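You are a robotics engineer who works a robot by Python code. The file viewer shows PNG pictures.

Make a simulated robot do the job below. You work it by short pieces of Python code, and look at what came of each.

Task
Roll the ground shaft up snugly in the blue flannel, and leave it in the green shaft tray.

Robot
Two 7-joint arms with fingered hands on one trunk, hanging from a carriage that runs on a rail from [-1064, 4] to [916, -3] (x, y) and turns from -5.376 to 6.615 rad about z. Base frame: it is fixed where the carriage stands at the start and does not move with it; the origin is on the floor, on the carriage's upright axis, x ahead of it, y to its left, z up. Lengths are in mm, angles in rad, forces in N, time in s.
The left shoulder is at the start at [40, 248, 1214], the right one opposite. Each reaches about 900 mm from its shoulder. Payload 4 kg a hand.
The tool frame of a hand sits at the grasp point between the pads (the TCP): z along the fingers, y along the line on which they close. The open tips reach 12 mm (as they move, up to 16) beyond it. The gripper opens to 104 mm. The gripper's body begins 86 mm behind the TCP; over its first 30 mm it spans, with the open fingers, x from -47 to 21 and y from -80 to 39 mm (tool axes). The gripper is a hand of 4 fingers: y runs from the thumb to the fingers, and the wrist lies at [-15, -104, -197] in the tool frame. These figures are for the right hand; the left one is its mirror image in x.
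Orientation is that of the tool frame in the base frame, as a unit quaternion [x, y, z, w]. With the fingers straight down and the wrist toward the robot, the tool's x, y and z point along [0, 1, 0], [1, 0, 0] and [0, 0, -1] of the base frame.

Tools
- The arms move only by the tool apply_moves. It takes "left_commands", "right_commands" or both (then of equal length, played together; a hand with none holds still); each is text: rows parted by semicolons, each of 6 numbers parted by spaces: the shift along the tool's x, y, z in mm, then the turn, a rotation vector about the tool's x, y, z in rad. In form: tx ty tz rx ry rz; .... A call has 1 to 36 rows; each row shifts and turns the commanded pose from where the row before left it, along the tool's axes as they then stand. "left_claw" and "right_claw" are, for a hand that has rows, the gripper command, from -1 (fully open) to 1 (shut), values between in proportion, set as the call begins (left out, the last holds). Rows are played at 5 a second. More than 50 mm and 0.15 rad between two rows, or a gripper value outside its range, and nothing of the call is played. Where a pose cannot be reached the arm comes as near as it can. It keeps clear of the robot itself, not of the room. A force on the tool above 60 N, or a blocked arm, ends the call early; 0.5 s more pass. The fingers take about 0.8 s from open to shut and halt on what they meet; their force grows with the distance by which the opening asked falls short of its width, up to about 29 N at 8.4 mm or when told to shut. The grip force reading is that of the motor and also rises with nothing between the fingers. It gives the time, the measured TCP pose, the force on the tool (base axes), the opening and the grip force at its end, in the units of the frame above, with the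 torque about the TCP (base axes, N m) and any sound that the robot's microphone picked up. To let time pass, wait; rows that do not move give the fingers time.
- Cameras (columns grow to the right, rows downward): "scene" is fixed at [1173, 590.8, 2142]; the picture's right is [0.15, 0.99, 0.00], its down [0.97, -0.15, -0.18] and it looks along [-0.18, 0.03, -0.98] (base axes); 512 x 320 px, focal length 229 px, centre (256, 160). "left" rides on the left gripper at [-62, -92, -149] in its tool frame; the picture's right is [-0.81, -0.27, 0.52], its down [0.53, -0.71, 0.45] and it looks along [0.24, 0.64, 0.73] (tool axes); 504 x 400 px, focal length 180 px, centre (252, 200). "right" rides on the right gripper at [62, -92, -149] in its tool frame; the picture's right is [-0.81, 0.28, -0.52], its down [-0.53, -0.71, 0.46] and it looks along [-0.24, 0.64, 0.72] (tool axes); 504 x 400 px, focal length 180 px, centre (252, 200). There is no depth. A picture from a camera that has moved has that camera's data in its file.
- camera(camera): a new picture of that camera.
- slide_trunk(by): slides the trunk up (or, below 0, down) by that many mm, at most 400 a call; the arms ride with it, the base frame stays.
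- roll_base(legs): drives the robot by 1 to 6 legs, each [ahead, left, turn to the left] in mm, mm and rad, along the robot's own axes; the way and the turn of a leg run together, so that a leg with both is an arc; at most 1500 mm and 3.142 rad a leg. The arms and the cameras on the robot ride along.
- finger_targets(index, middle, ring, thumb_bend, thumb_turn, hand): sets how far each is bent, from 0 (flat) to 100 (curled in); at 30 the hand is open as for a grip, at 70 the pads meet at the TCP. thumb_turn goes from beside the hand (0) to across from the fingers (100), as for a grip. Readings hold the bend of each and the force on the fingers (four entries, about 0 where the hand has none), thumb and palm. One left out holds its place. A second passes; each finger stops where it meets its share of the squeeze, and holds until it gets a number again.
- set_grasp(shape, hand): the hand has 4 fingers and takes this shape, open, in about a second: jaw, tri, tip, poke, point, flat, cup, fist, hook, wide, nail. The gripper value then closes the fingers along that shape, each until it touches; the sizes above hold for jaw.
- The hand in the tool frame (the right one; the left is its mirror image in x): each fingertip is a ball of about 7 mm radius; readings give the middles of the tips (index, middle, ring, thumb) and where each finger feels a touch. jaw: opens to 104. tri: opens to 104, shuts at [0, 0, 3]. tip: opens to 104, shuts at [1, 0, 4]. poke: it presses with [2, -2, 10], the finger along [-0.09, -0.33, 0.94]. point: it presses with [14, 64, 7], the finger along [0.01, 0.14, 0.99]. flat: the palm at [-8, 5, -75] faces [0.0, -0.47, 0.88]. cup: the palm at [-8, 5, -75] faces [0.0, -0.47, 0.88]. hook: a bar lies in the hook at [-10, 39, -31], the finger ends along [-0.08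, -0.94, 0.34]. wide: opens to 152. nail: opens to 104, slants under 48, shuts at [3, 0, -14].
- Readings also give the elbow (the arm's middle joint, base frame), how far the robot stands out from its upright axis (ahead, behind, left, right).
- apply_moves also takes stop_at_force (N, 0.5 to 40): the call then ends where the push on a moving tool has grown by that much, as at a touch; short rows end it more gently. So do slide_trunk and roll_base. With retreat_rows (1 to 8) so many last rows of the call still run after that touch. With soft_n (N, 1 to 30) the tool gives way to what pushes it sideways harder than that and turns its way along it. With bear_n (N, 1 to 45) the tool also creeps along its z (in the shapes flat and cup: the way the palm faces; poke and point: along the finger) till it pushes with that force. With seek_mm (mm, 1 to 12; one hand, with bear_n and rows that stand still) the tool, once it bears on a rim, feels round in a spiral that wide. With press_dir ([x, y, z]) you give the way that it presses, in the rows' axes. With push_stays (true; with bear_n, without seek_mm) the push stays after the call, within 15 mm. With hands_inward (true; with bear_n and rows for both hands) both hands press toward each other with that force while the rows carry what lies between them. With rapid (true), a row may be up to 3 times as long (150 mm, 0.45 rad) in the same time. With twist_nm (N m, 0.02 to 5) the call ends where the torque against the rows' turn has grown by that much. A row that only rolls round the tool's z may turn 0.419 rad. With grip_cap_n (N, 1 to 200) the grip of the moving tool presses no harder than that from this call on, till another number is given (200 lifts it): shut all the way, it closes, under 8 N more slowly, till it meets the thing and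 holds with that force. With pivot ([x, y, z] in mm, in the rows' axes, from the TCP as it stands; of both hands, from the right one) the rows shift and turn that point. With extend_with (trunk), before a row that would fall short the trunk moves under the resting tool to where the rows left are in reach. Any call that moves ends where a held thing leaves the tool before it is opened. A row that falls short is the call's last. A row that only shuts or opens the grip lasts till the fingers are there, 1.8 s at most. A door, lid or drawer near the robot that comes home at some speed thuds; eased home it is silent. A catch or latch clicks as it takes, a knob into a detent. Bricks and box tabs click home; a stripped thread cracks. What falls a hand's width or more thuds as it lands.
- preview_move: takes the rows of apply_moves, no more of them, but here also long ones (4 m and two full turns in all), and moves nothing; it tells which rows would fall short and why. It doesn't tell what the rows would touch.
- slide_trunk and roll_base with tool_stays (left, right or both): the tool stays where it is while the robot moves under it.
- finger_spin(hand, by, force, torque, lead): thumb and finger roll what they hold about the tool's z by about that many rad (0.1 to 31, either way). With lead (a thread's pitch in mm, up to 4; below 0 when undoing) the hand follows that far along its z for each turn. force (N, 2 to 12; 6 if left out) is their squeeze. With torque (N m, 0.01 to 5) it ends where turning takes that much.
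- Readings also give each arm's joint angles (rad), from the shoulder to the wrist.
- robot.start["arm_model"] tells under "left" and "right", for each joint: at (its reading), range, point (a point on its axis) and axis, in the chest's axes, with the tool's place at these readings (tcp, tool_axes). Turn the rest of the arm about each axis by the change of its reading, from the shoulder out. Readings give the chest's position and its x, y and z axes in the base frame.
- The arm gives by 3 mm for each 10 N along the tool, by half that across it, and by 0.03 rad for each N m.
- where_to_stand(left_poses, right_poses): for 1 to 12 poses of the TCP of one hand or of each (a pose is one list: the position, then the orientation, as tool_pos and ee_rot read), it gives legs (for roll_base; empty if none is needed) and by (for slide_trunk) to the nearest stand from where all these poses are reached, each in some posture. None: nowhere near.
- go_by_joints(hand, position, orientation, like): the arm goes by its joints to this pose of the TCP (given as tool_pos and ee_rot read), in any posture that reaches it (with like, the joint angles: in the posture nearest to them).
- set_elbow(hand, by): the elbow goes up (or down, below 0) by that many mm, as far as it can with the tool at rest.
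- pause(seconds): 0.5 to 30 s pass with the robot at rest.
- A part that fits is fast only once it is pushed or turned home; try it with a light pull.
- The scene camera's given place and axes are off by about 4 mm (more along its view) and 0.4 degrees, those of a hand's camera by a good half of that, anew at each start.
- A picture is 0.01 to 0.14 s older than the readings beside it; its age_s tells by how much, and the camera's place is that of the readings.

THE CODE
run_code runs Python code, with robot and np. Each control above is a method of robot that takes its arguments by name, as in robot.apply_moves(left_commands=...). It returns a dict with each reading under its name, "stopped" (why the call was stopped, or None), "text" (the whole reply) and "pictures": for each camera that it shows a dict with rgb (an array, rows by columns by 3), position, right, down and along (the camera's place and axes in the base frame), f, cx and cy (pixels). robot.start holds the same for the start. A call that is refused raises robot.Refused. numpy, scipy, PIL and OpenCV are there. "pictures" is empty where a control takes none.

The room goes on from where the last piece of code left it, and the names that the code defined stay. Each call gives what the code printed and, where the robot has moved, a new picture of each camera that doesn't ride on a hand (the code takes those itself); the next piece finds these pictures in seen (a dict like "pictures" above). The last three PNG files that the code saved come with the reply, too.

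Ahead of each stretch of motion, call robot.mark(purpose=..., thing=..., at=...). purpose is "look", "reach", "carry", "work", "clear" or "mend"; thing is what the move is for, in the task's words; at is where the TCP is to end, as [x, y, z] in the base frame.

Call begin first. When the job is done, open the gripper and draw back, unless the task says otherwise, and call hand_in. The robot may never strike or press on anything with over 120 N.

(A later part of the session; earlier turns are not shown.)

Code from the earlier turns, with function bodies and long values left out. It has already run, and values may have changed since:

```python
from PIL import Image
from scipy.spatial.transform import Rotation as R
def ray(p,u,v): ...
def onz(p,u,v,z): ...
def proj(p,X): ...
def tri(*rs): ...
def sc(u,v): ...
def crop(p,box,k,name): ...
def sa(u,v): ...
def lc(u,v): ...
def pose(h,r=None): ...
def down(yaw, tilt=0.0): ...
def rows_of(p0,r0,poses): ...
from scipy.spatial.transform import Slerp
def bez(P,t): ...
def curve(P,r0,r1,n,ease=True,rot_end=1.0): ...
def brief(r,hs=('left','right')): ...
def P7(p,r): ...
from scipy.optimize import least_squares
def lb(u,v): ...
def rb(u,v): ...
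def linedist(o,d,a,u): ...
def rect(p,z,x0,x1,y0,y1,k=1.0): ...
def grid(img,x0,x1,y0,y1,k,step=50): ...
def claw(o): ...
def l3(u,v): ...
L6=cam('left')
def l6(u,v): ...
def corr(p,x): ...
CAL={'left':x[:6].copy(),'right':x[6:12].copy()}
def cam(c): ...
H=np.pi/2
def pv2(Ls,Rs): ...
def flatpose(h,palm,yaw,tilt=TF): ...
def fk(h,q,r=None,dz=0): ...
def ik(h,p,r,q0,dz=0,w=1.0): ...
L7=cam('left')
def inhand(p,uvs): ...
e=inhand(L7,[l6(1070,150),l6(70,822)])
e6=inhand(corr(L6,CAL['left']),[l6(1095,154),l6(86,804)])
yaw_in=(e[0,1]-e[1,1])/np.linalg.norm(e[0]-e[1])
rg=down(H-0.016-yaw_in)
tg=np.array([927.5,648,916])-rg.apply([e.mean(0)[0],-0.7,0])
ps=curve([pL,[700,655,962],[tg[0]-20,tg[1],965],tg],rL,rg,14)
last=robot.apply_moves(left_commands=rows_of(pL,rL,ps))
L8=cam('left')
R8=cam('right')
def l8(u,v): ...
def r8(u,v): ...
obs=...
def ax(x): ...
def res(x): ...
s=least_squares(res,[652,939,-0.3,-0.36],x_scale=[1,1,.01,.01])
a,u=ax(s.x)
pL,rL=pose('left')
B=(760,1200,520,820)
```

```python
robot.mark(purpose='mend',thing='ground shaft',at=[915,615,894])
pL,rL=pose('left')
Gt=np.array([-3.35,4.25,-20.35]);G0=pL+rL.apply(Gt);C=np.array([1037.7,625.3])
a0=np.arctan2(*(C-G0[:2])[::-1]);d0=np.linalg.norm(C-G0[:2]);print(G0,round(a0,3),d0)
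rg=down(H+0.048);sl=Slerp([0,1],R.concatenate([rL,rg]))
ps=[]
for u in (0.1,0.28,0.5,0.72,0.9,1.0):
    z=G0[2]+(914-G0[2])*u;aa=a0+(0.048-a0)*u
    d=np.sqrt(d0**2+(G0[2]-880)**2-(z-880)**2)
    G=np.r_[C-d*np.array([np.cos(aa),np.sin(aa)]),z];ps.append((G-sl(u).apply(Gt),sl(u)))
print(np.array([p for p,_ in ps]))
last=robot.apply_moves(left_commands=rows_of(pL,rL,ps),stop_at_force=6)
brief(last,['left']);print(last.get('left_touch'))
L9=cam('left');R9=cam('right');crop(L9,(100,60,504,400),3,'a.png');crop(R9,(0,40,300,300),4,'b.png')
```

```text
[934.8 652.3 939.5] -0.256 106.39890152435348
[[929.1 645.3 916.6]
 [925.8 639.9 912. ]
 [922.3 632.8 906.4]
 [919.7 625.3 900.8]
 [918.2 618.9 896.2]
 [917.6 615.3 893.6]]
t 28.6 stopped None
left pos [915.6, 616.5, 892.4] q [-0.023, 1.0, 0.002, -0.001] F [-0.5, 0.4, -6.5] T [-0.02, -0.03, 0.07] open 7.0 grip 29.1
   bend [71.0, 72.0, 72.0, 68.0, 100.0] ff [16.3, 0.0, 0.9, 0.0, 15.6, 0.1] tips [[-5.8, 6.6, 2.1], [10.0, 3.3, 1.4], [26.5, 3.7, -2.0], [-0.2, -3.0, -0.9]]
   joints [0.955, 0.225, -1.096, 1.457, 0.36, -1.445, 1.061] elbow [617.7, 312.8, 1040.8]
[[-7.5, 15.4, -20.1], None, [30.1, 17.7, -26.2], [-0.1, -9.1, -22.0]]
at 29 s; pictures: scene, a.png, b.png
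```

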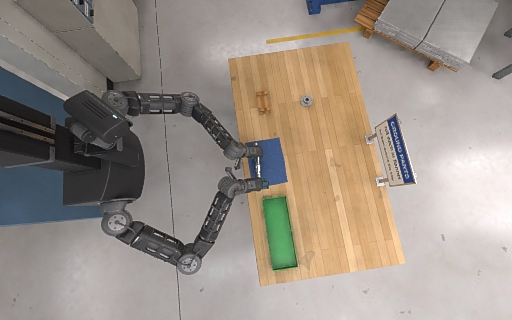

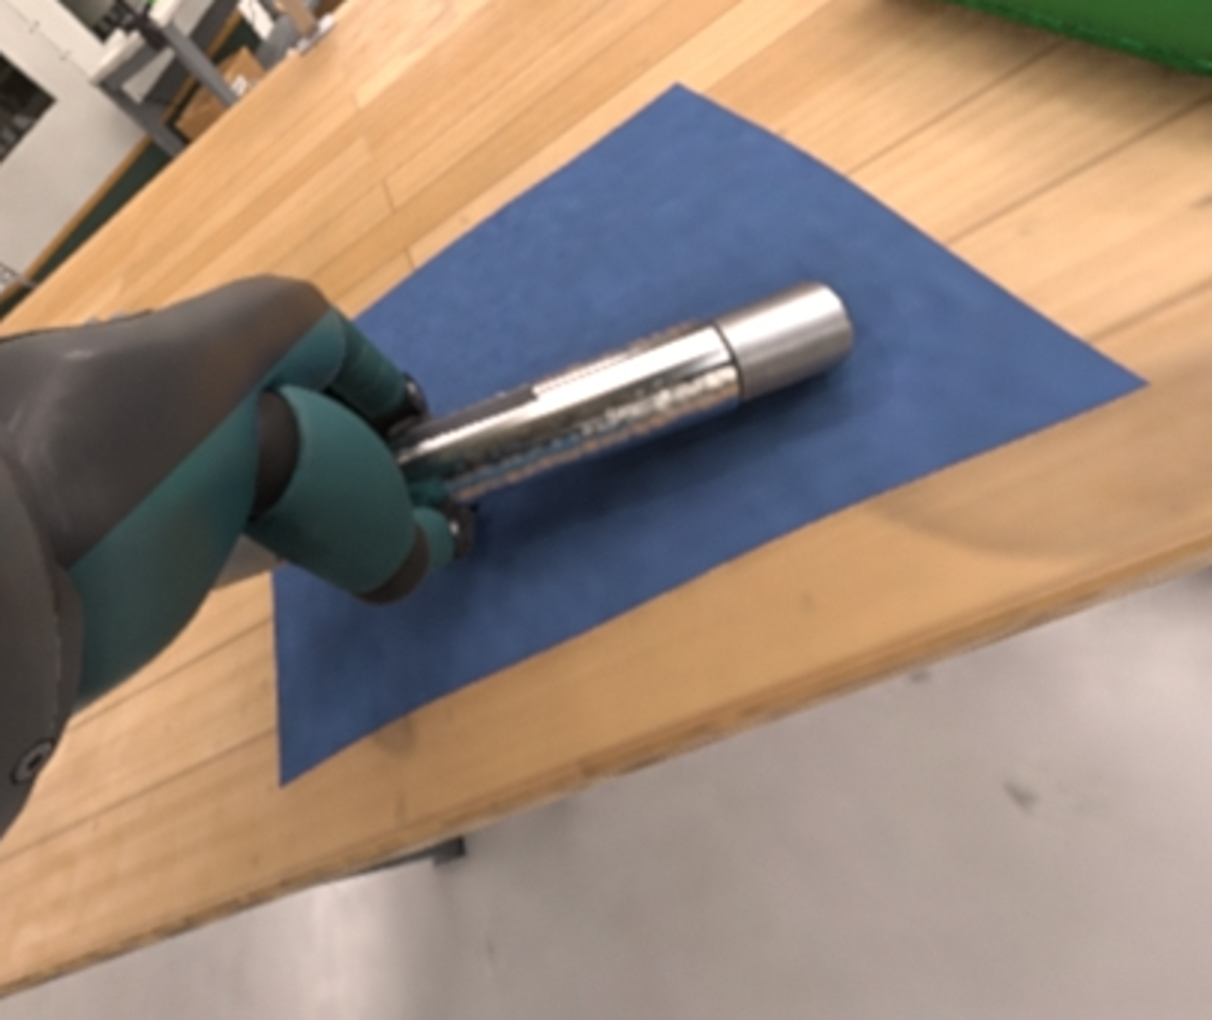

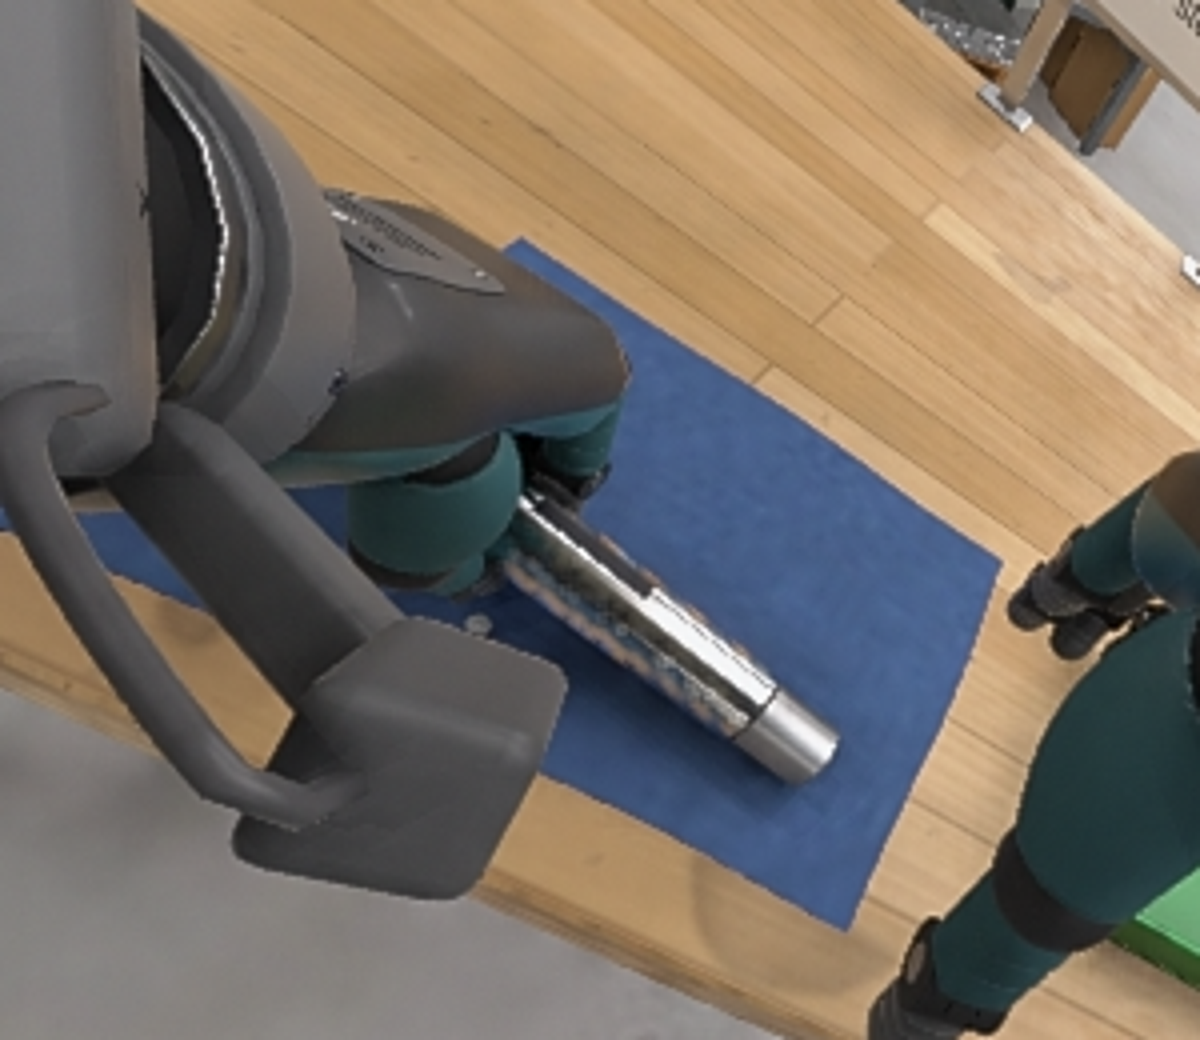

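```python
crop(R9,(80,150,170,230),12,'b.png')
print(tri(ray(L9,*l8(835,317)),ray(R9,*r8(818,763))))
print(onz(L9,*l8(1149,382),880),onz(L9,*l8(677,82),880),onz(L9,*l8(282,787),880),onz(R9,*r8(847,932),880),onz(R9,*r8(1002,565),880),onz(R9,*r8(520,237),880))
Image.fromarray(np.vstack([grid(rect(p,880,*B,2),*B,2) for p in (L9,R9)])).save('a.png')
```

```text
(array([1038.9,  605.9,  898.4]), [0.9, 0.9])
[1078.7  563.6  880. ] [1076.4  763.4  880. ] [820.7 559.4 880. ] [1077.9  565.9  880. ] [1076.5  763.1  880. ] [817.8 761.8 880. ]
at 29 s; pictures: b.png, a.png
```

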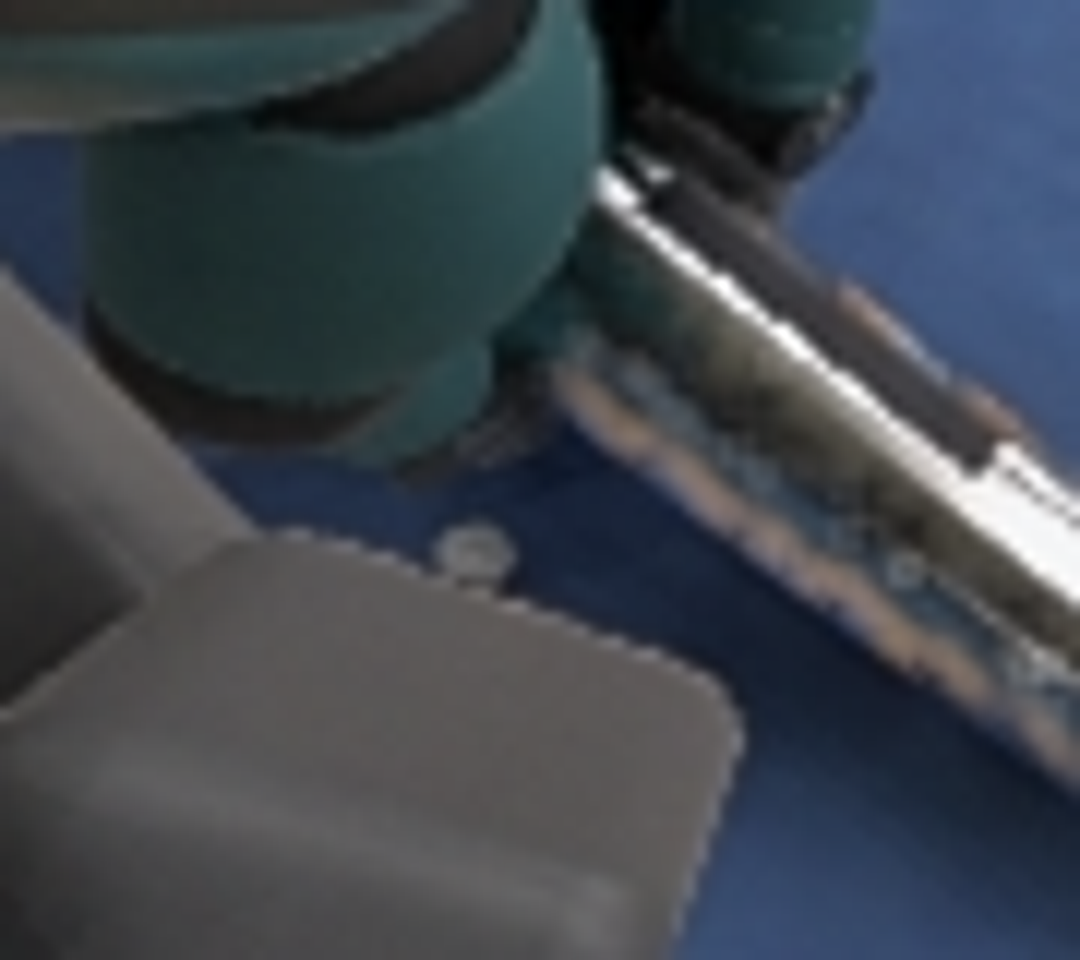

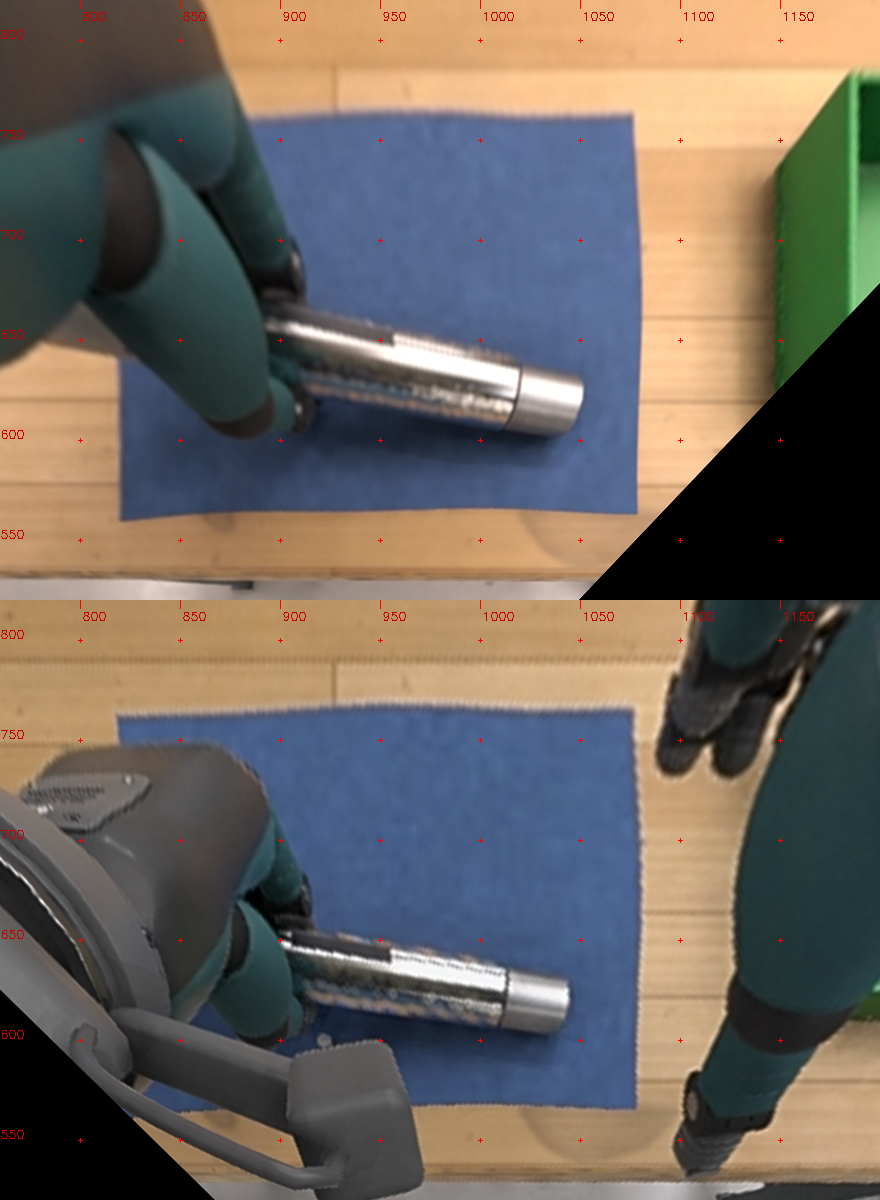

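```python
Z='0 0 0 0 0 0'
def still(n): return '; '.join([Z]*n)
for o in (12,16,20,25):
    last=robot.apply_moves(left_commands=still(1),left_claw=claw(o))
    print(o,last['clock'],last['stopped'],last['left_tool_pos'],last['left_opening'],last['left_wrist_force'],last['left_finger forces'],last.get('left_touch'))
brief(last,['left'])
L10=cam('left');R10=cam('right');crop(L10,(100,60,504,400),3,'a.png');crop(R10,(0,40,300,300),4,'b.png')
```

```text
12 29.7 None [914.9, 616.8, 889.0] 12.5 [-0.5, -0.6, -4.1] [2.9, 0.0, 1.4, 0.0, 4.8, 0.0] [[-5.8, 14.7, -14.3], None, [29.9, 17.2, -16.9], [-0.3, -9.5, -12.5]]
16 31.4 None [915.2, 617.1, 888.7] 14.9 [-0.2, -1.7, -1.2] [6.1, 0.0, 1.7, 0.0, 7.3, 0.1] [[-7.1, 16.9, -16.3], None, [29.4, 18.3, -18.2], [-0.8, -8.3, -14.4]]
20 32.3 None [915.7, 618.9, 892.3] 22.9 [0.2, -1.4, 4.8] [0.1, 3.0, 0.4, 0.0, 3.5, 0.0] [None, [10.9, 14.7, 3.4], None, [-1.3, -12.5, 1.9]]
25 33.3 None [915.8, 619.2, 892.3] 25.5 [0.8, 1.2, 2.5] [0.8, 0.1, 0.1, 0.0, 2.0, 0.0] [[-5.9, 14.1, 1.9], None, None, [-1.3, -16.3, 6.8]]
t 33.3 stopped None
left pos [915.8, 619.2, 892.3] q [-0.023, 1.0, 0.003, 0.0] F [0.8, 1.2, 2.5] T [-0.03, -0.02, 0.03] open 25.5 grip 0.1
   bend [60.0, 60.0, 60.0, 60.0, 100.0] ff [0.8, 0.1, 0.1, 0.0, 2.0, 0.0] tips [[-4.7, 19.9, 4.0], [11.6, 20.2, 4.3], [26.9, 19.6, 0.4], [-0.9, -20.2, 2.8]]
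   joints [0.955, 0.223, -1.096, 1.452, 0.358, -1.442, 1.059] elbow [619.6, 311.5, 1039.3]
at 33 s; pictures: scene, a.png, b.png
```

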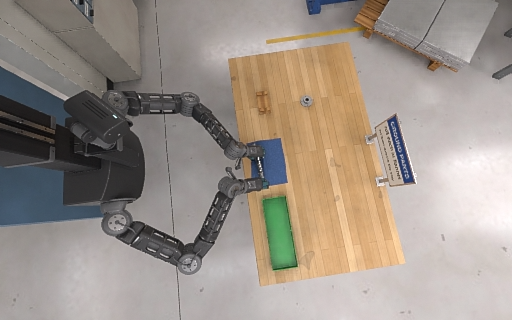

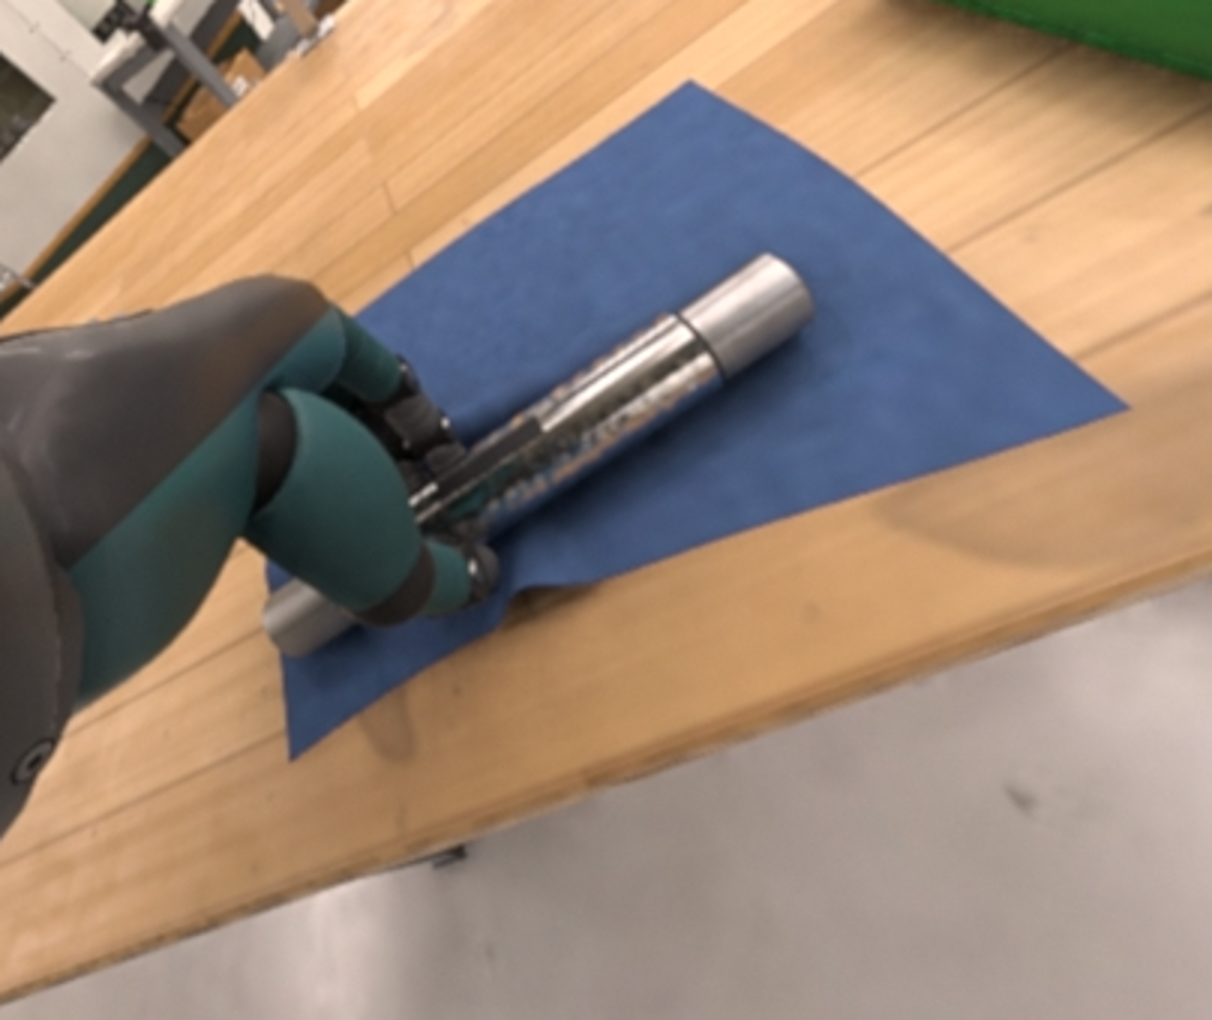

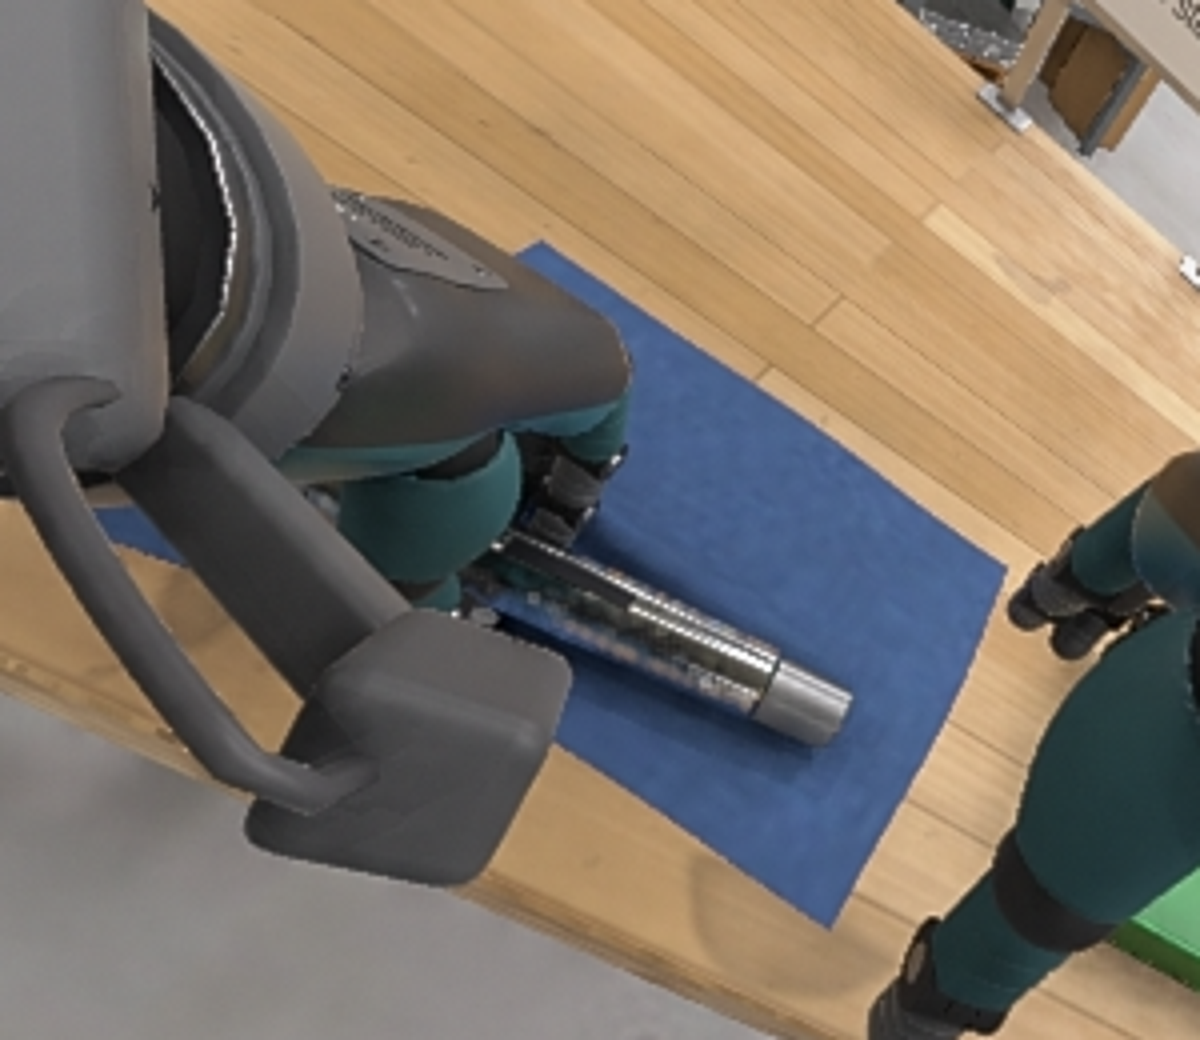

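```python
B=(780,1120,520,800)
Image.fromarray(np.vstack([grid(rect(p,880,*B,3),*B,3) for p in (L10,R10)])).save('a.png')
print(onz(L10,*l8(1132,407),880),onz(L10,*l8(691,80),880),onz(L10,*l8(290,763),880),onz(R10,*r8(831,928),880),onz(R10,*r8(1008,568),880),onz(R10,*r8(542,240),880))
print('ends',onz(L10,*l8(790,283),894),onz(R10,*r8(835,720),894),onz(L10,*l8(279,629),894),tri(ray(L10,*l8(790,283)),ray(R10,*r8(835,720))))
crop(L10,(170,190,330,330),7,'b.png')
```

```text
[1072.7  563.7  880. ] [1080.4  763.2  880. ] [823.6 568.5 880. ] [1073.   563.6  880. ] [1081.5  762.4  880. ] [825.1 767.  880. ]
ends [1039.6  628.7  894. ] [1038.2  626.3  894. ] [834.8 609.  894. ] (array([1037.2,  623.3,  900.6]), [0.6, 0.6])
at 33 s; pictures: a.png, b.png
```

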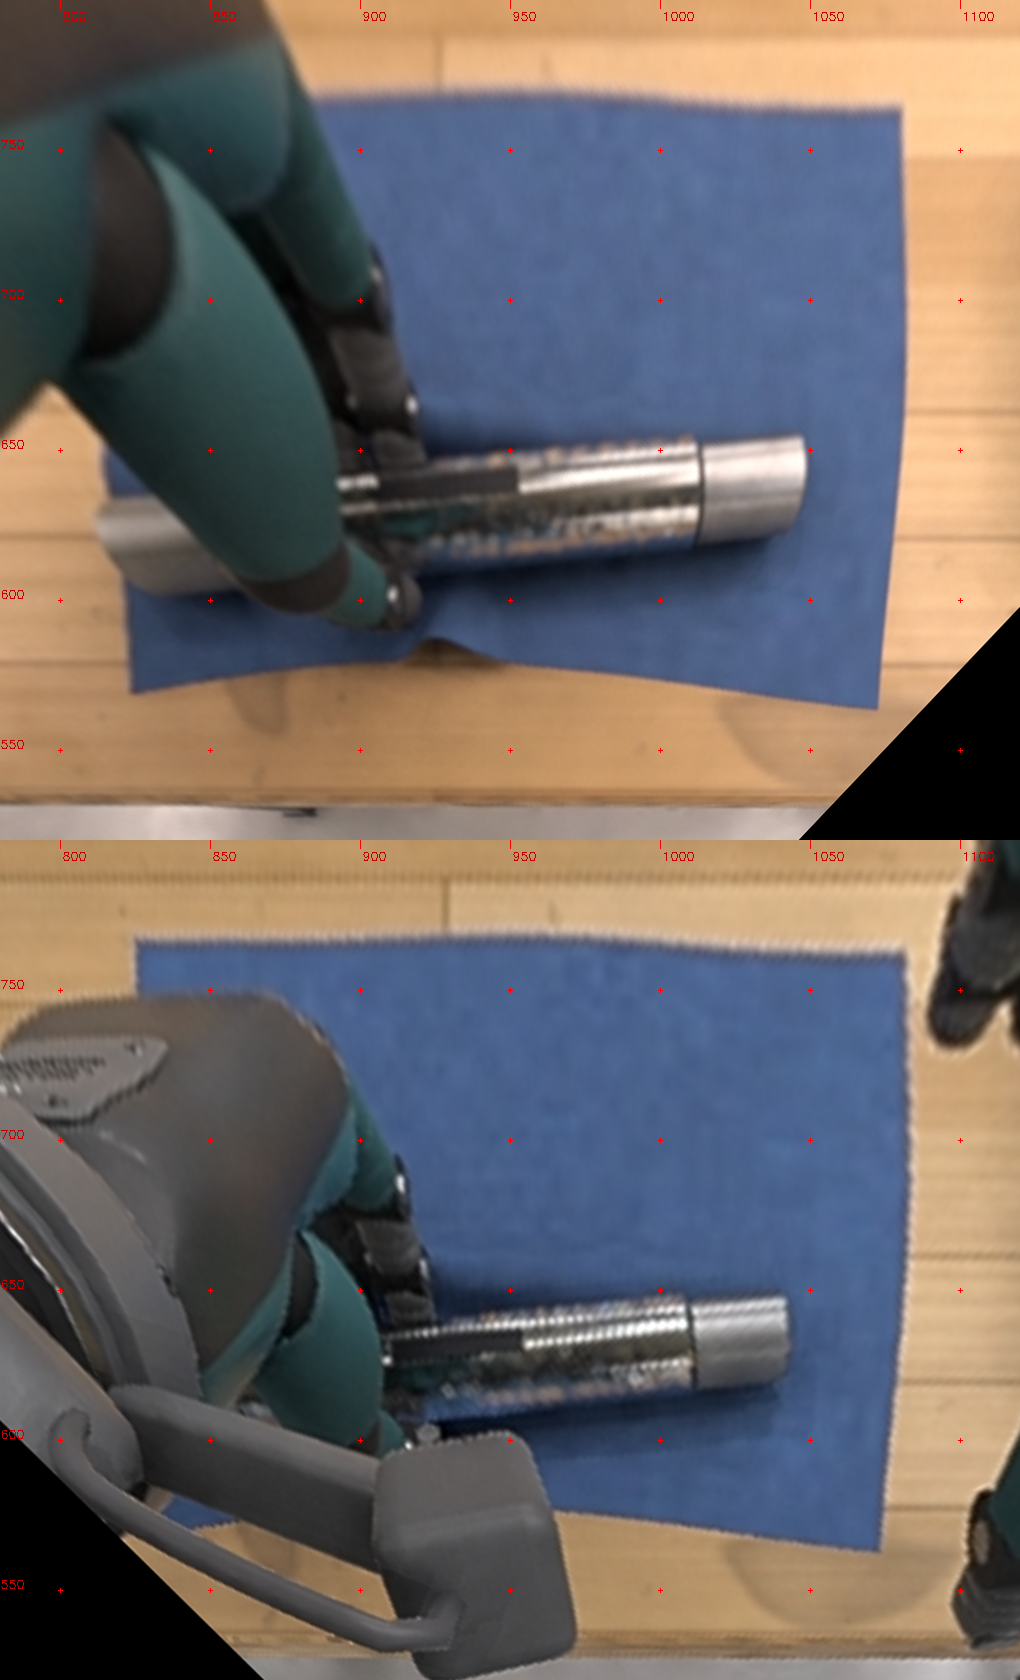

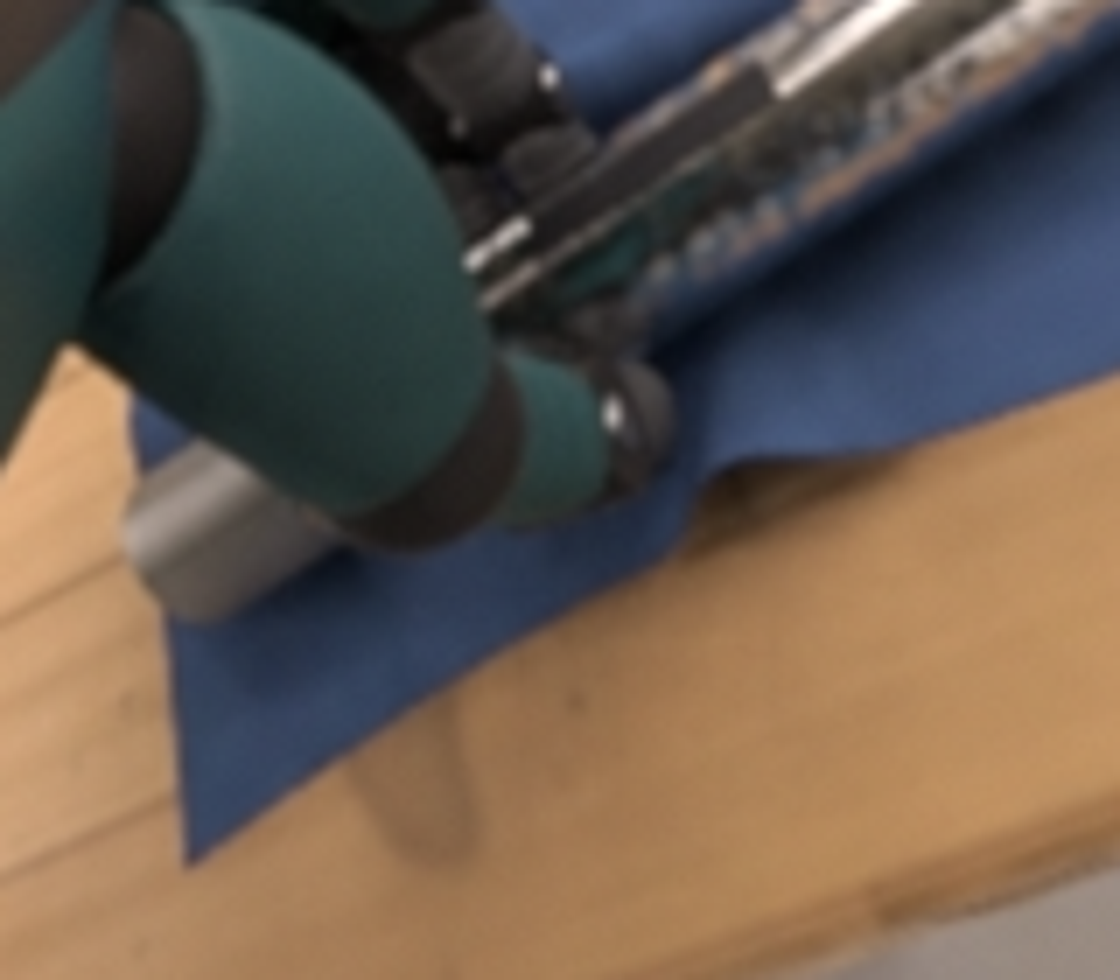

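```python
robot.mark(purpose='mend',thing='ground shaft',at=[941,619,897])
pL,rL=pose('left');rg=down(H+0.085);sl=Slerp([0,1],R.concatenate([rL,rg]))
ps=[(pL+[0,0,4],rL),(np.array([925,618.6,898]),sl(0.4)),(np.array([936,618.8,898]),sl(0.8)),(np.array([941,619,897]),rg)]
last=robot.apply_moves(left_commands=rows_of(pL,rL,ps),left_claw=claw(37))
brief(last,['left']);print(last.get('left_touch'))
L11=cam('left');crop(L11,(100,60,504,400),3,'a.png')
```

```text
t 35.2 stopped None
left pos [942.4, 616.5, 897.0] q [-0.041, 0.999, 0.0, 0.0] F [0.1, -1.2, -0.6] T [0.0, 0.02, -0.01] open 36.7 grip 0.1
   bend [56.0, 56.0, 56.0, 56.0, 100.0] ff [0.0, 0.1, 0.0, 0.1, 0.1, 0.1] tips [[-6.2, 24.9, 3.9], [11.5, 26.6, 3.2], [26.6, 25.6, 0.1], [-0.3, -26.2, 2.8]]
   joints [0.97, 0.143, -1.103, 1.395, 0.326, -1.482, 1.105] elbow [642.7, 320.0, 1044.4]
None
at 35 s; pictures: scene, a.png
```

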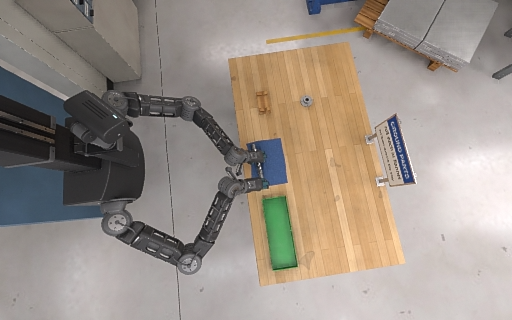

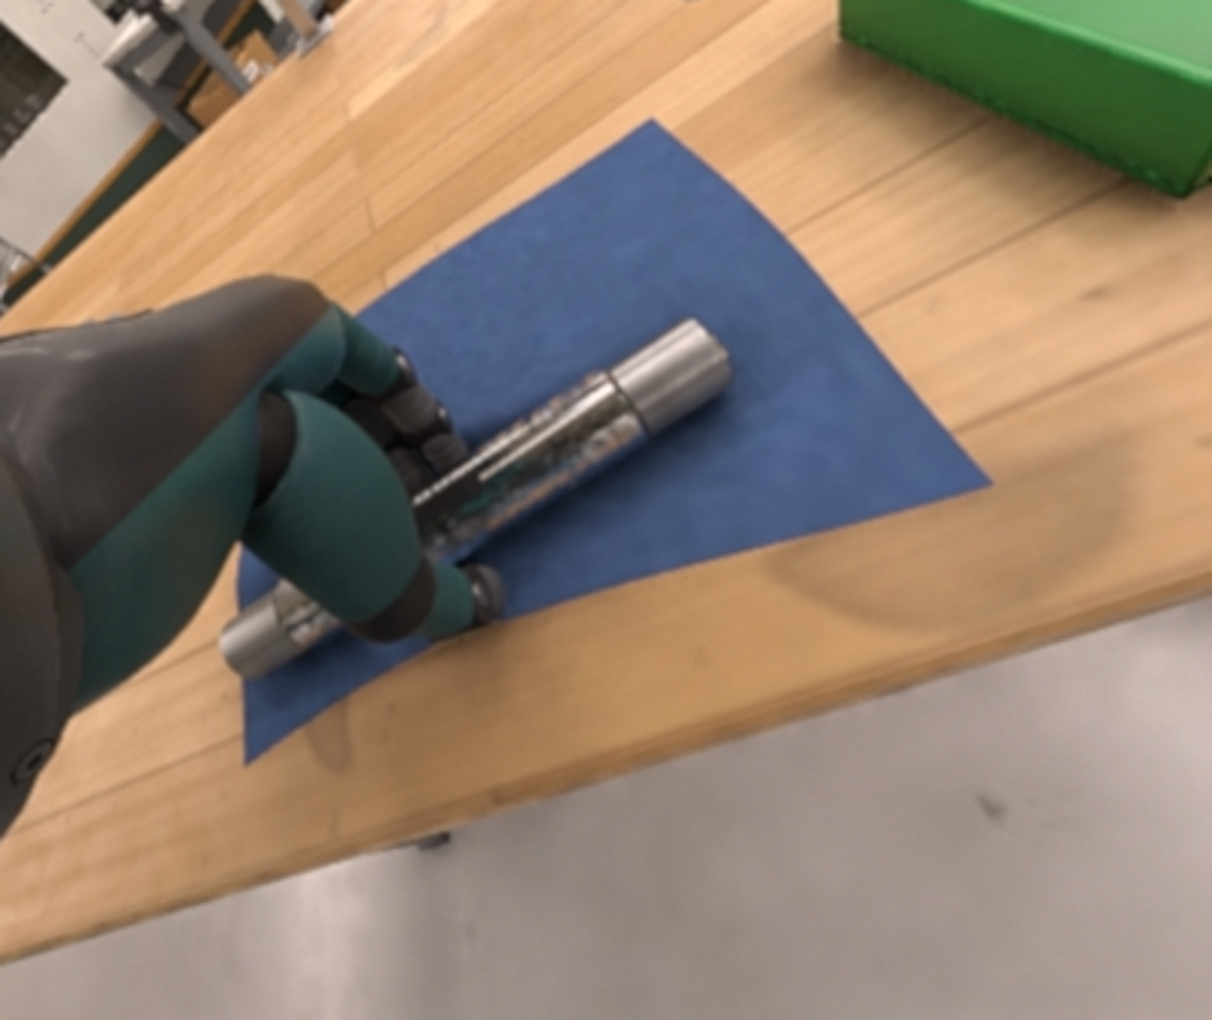

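```python
print('ends',onz(L11,*l8(712,345),895),onz(L11,*l8(233,652),895))
pL,rL=pose('left')
ps=[(pL+[0,2,-0.3],rL),(pL+[0,2,-0.3],rL),(pL+[0,2,-0.3],rL)]
last=robot.apply_moves(left_commands=rows_of(pL,rL,ps),left_claw=1,grip_cap_n=18)
brief(last,['left']);print(last.get('left_touch'))
if last['left_finger forces'][4]>8:
    pL,rL=pose('left')
    ps=[(pL+[0,0,4],rL),(pL+[2,4,9],rL)]
    last=robot.apply_moves(left_commands=rows_of(pL,rL,ps))
    brief(last,['left']);print(last.get('left_touch'))
L12=cam('left');R12=cam('right');crop(L12,(100,60,504,400),3,'a.png')
Image.fromarray(np.vstack([grid(rect(p,880,*B,3),*B,3) for p in (L12,R12)])).save('b.png')
```

```text
ends [1038.1  625.5  895. ] [835.7 604.6 895. ]
t 36.3 stopped None
left pos [943.0, 617.8, 894.8] q [-0.041, 0.999, 0.0, -0.001] F [-0.5, 1.4, -0.1] T [0.08, 0.03, -0.05] open 25.0 grip 17.8
   bend [62.0, 62.0, 62.0, 60.0, 100.0] ff [7.0, 2.5, 1.8, 0.0, 10.4, 0.0] tips [[-6.0, 17.7, 3.5], [11.0, 17.9, 4.0], [28.0, 18.4, -0.2], [-0.4, -19.7, 1.7]]
   joints [0.974, 0.138, -1.101, 1.381, 0.328, -1.473, 1.1] elbow [646.5, 316.4, 1044.0]
[[-6.4, 13.1, 4.4], [10.0, 13.4, 4.3], [28.7, 11.7, 0.3], [-0.5, -14.7, 2.2]]
t 38.0 stopped None
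left pos [943.6, 622.1, 903.9] q [-0.042, 0.999, -0.001, -0.001] F [-0.9, 0.5, -9.0] T [0.0, 0.0, 0.04] open 22.0 grip 17.8
   bend [62.0, 62.0, 63.0, 60.0, 100.0] ff [9.4, 3.2, 2.1, 0.0, 15.0, 0.0] tips [[-6.0, 17.7, 3.5], [10.6, 18.2, 2.7], [27.7, 16.7, -0.5], [-0.5, -19.7, 1.9]]
   joints [0.99, 0.126, -1.091, 1.365, 0.335, -1.482, 1.087] elbow [649.7, 322.3, 1048.8]
[[-5.7, 12.7, 3.9], [11.0, 12.8, 3.8], [27.3, 12.4, -0.2], [-0.4, -15.8, 3.0]]
at 38 s; pictures: scene, a.png, b.png
```

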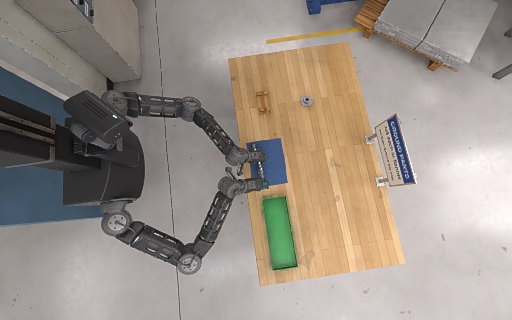

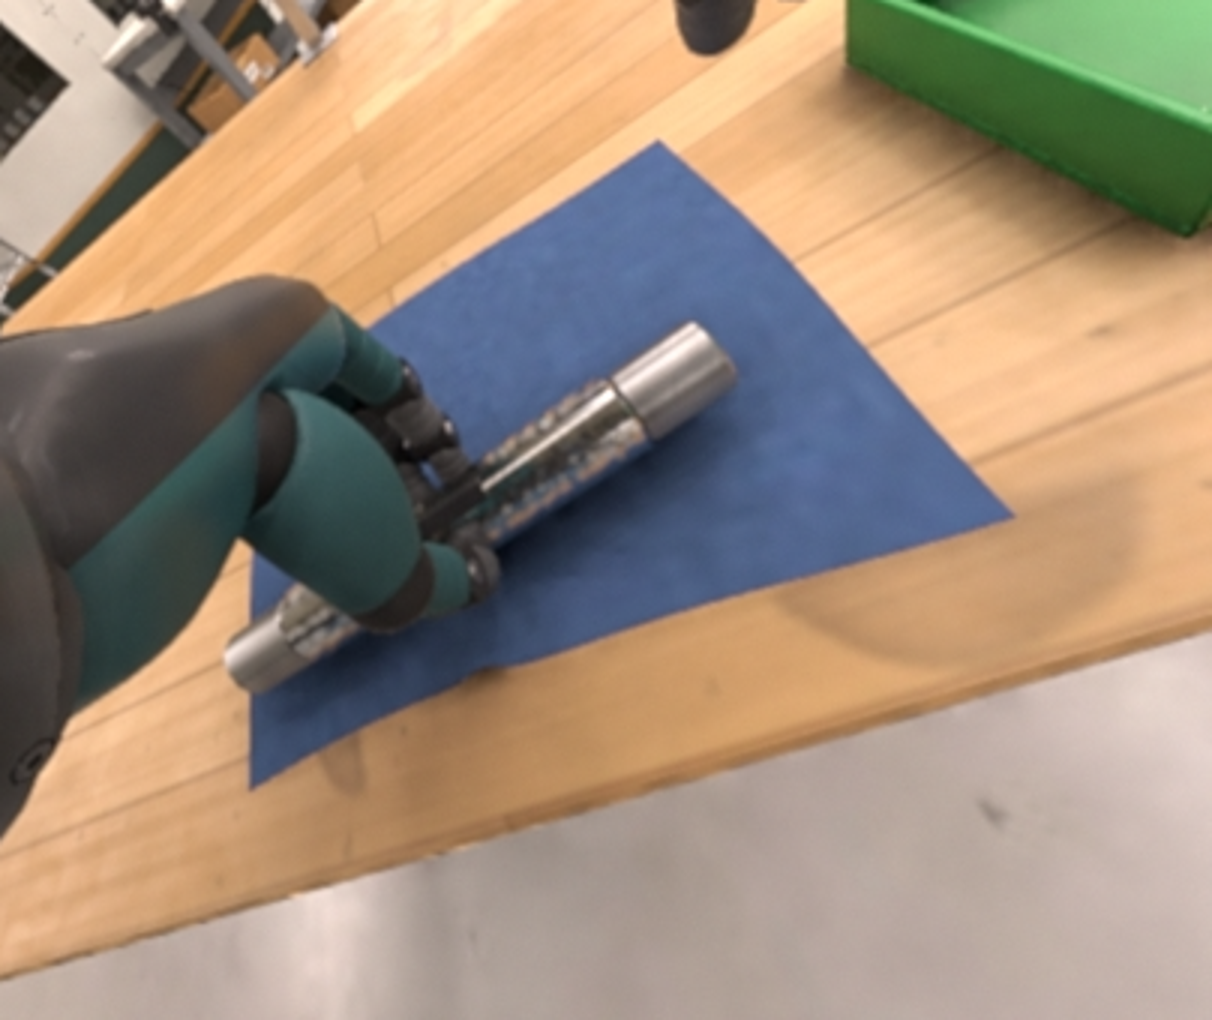

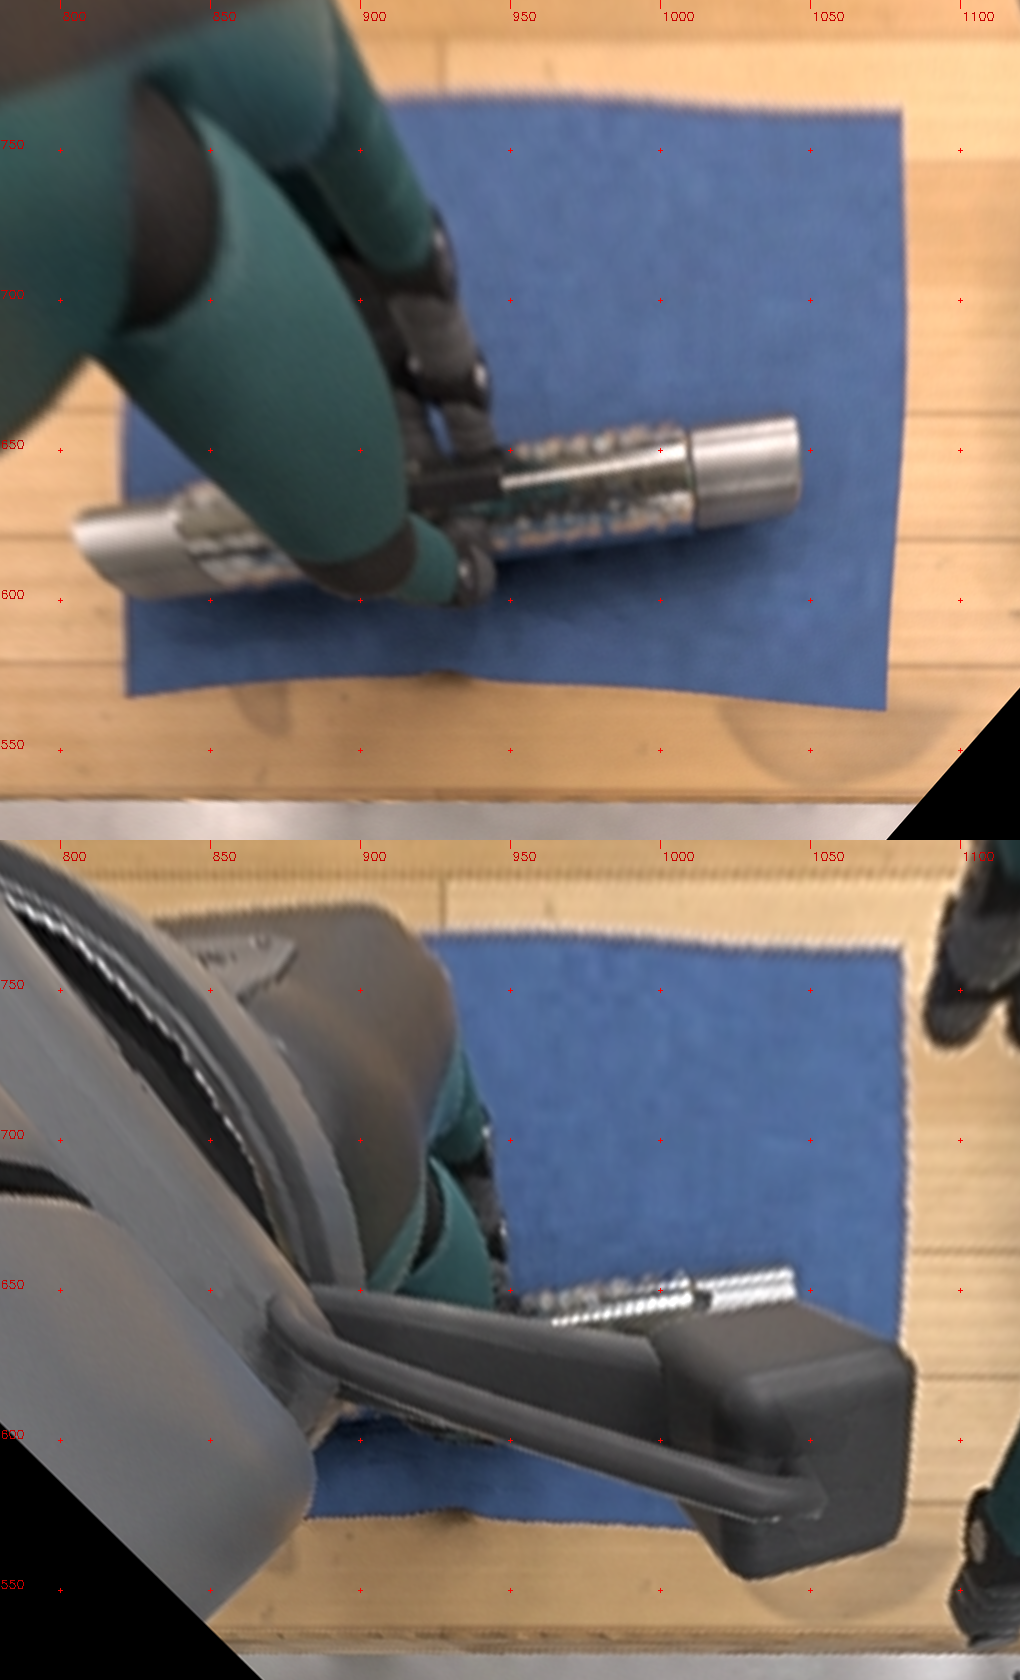

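```python
pL,rL=pose('left')
def inhand(p,uvs,z=0):
    out=[]
    for uv in uvs:
        o,d=ray(p,*uv);o=rL.inv().apply(o-pL);d=rL.inv().apply(d);out.append(o+d*(z-o[2])/d[2])
    return np.array(out)
e=inhand(L12,[l8(716,349),l8(237,668)],3.5);print(e,e.mean(0),np.linalg.norm(e[0]-e[1]))
yaw_in=(e[0,1]-e[1,1])/np.linalg.norm(e[0]-e[1]);print(round(yaw_in,3))
rg=down(H-0.02-yaw_in);tg=np.array([951,644,0])-rg.apply([e.mean(0)[0],-1.5,0]);tg[2]=904
robot.mark(purpose='carry',thing='ground shaft',at=[float(tg[0]),float(tg[1]),897])
sl=Slerp([0,1],R.concatenate([rL,rg]))
ps=[(pL+(tg-pL)*u+[0,0,dz],sl(u)) for u,dz in ((0.25,1.5),(0.65,2),(0.95,1),(1,-2.5),(1,-5.5),(1,-8))]
last=robot.apply_moves(left_commands=rows_of(pL,rL,ps))
brief(last,['left']);print(last.get('left_touch'))
L13=cam('left');crop(L13,(100,60,504,400),3,'a.png')
Image.fromarray(grid(rect(L13,880,*B,3),*B,3)).save('b.png')
```

```text
[[-98.5   1.4   3.5]
 [107.9  -8.    3.5]] [ 4.7 -3.3  3.5] 206.6151477573736
0.045
t 39.6 stopped None
left pos [957.0, 646.1, 897.4] q [0.032, 0.999, -0.003, -0.002] F [-0.2, -0.5, -6.5] T [-0.02, 0.0, 0.01] open 21.7 grip 17.9
   bend [62.0, 62.0, 63.0, 60.0, 100.0] ff [9.4, 3.3, 2.3, 0.1, 15.5, 0.0] tips [[-6.2, 17.7, 2.9], [10.6, 18.2, 2.7], [27.7, 16.7, -0.5], [0.5, -19.6, 3.4]]
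   joints [1.018, 0.094, -1.086, 1.241, 0.4, -1.337, 0.92] elbow [659.6, 323.9, 1056.0]
[[-7.0, 13.0, 4.2], [11.2, 13.0, 4.2], [27.0, 10.8, -0.2], [-0.2, -15.6, 3.2]]
at 40 s; pictures: scene, a.png, b.png
```

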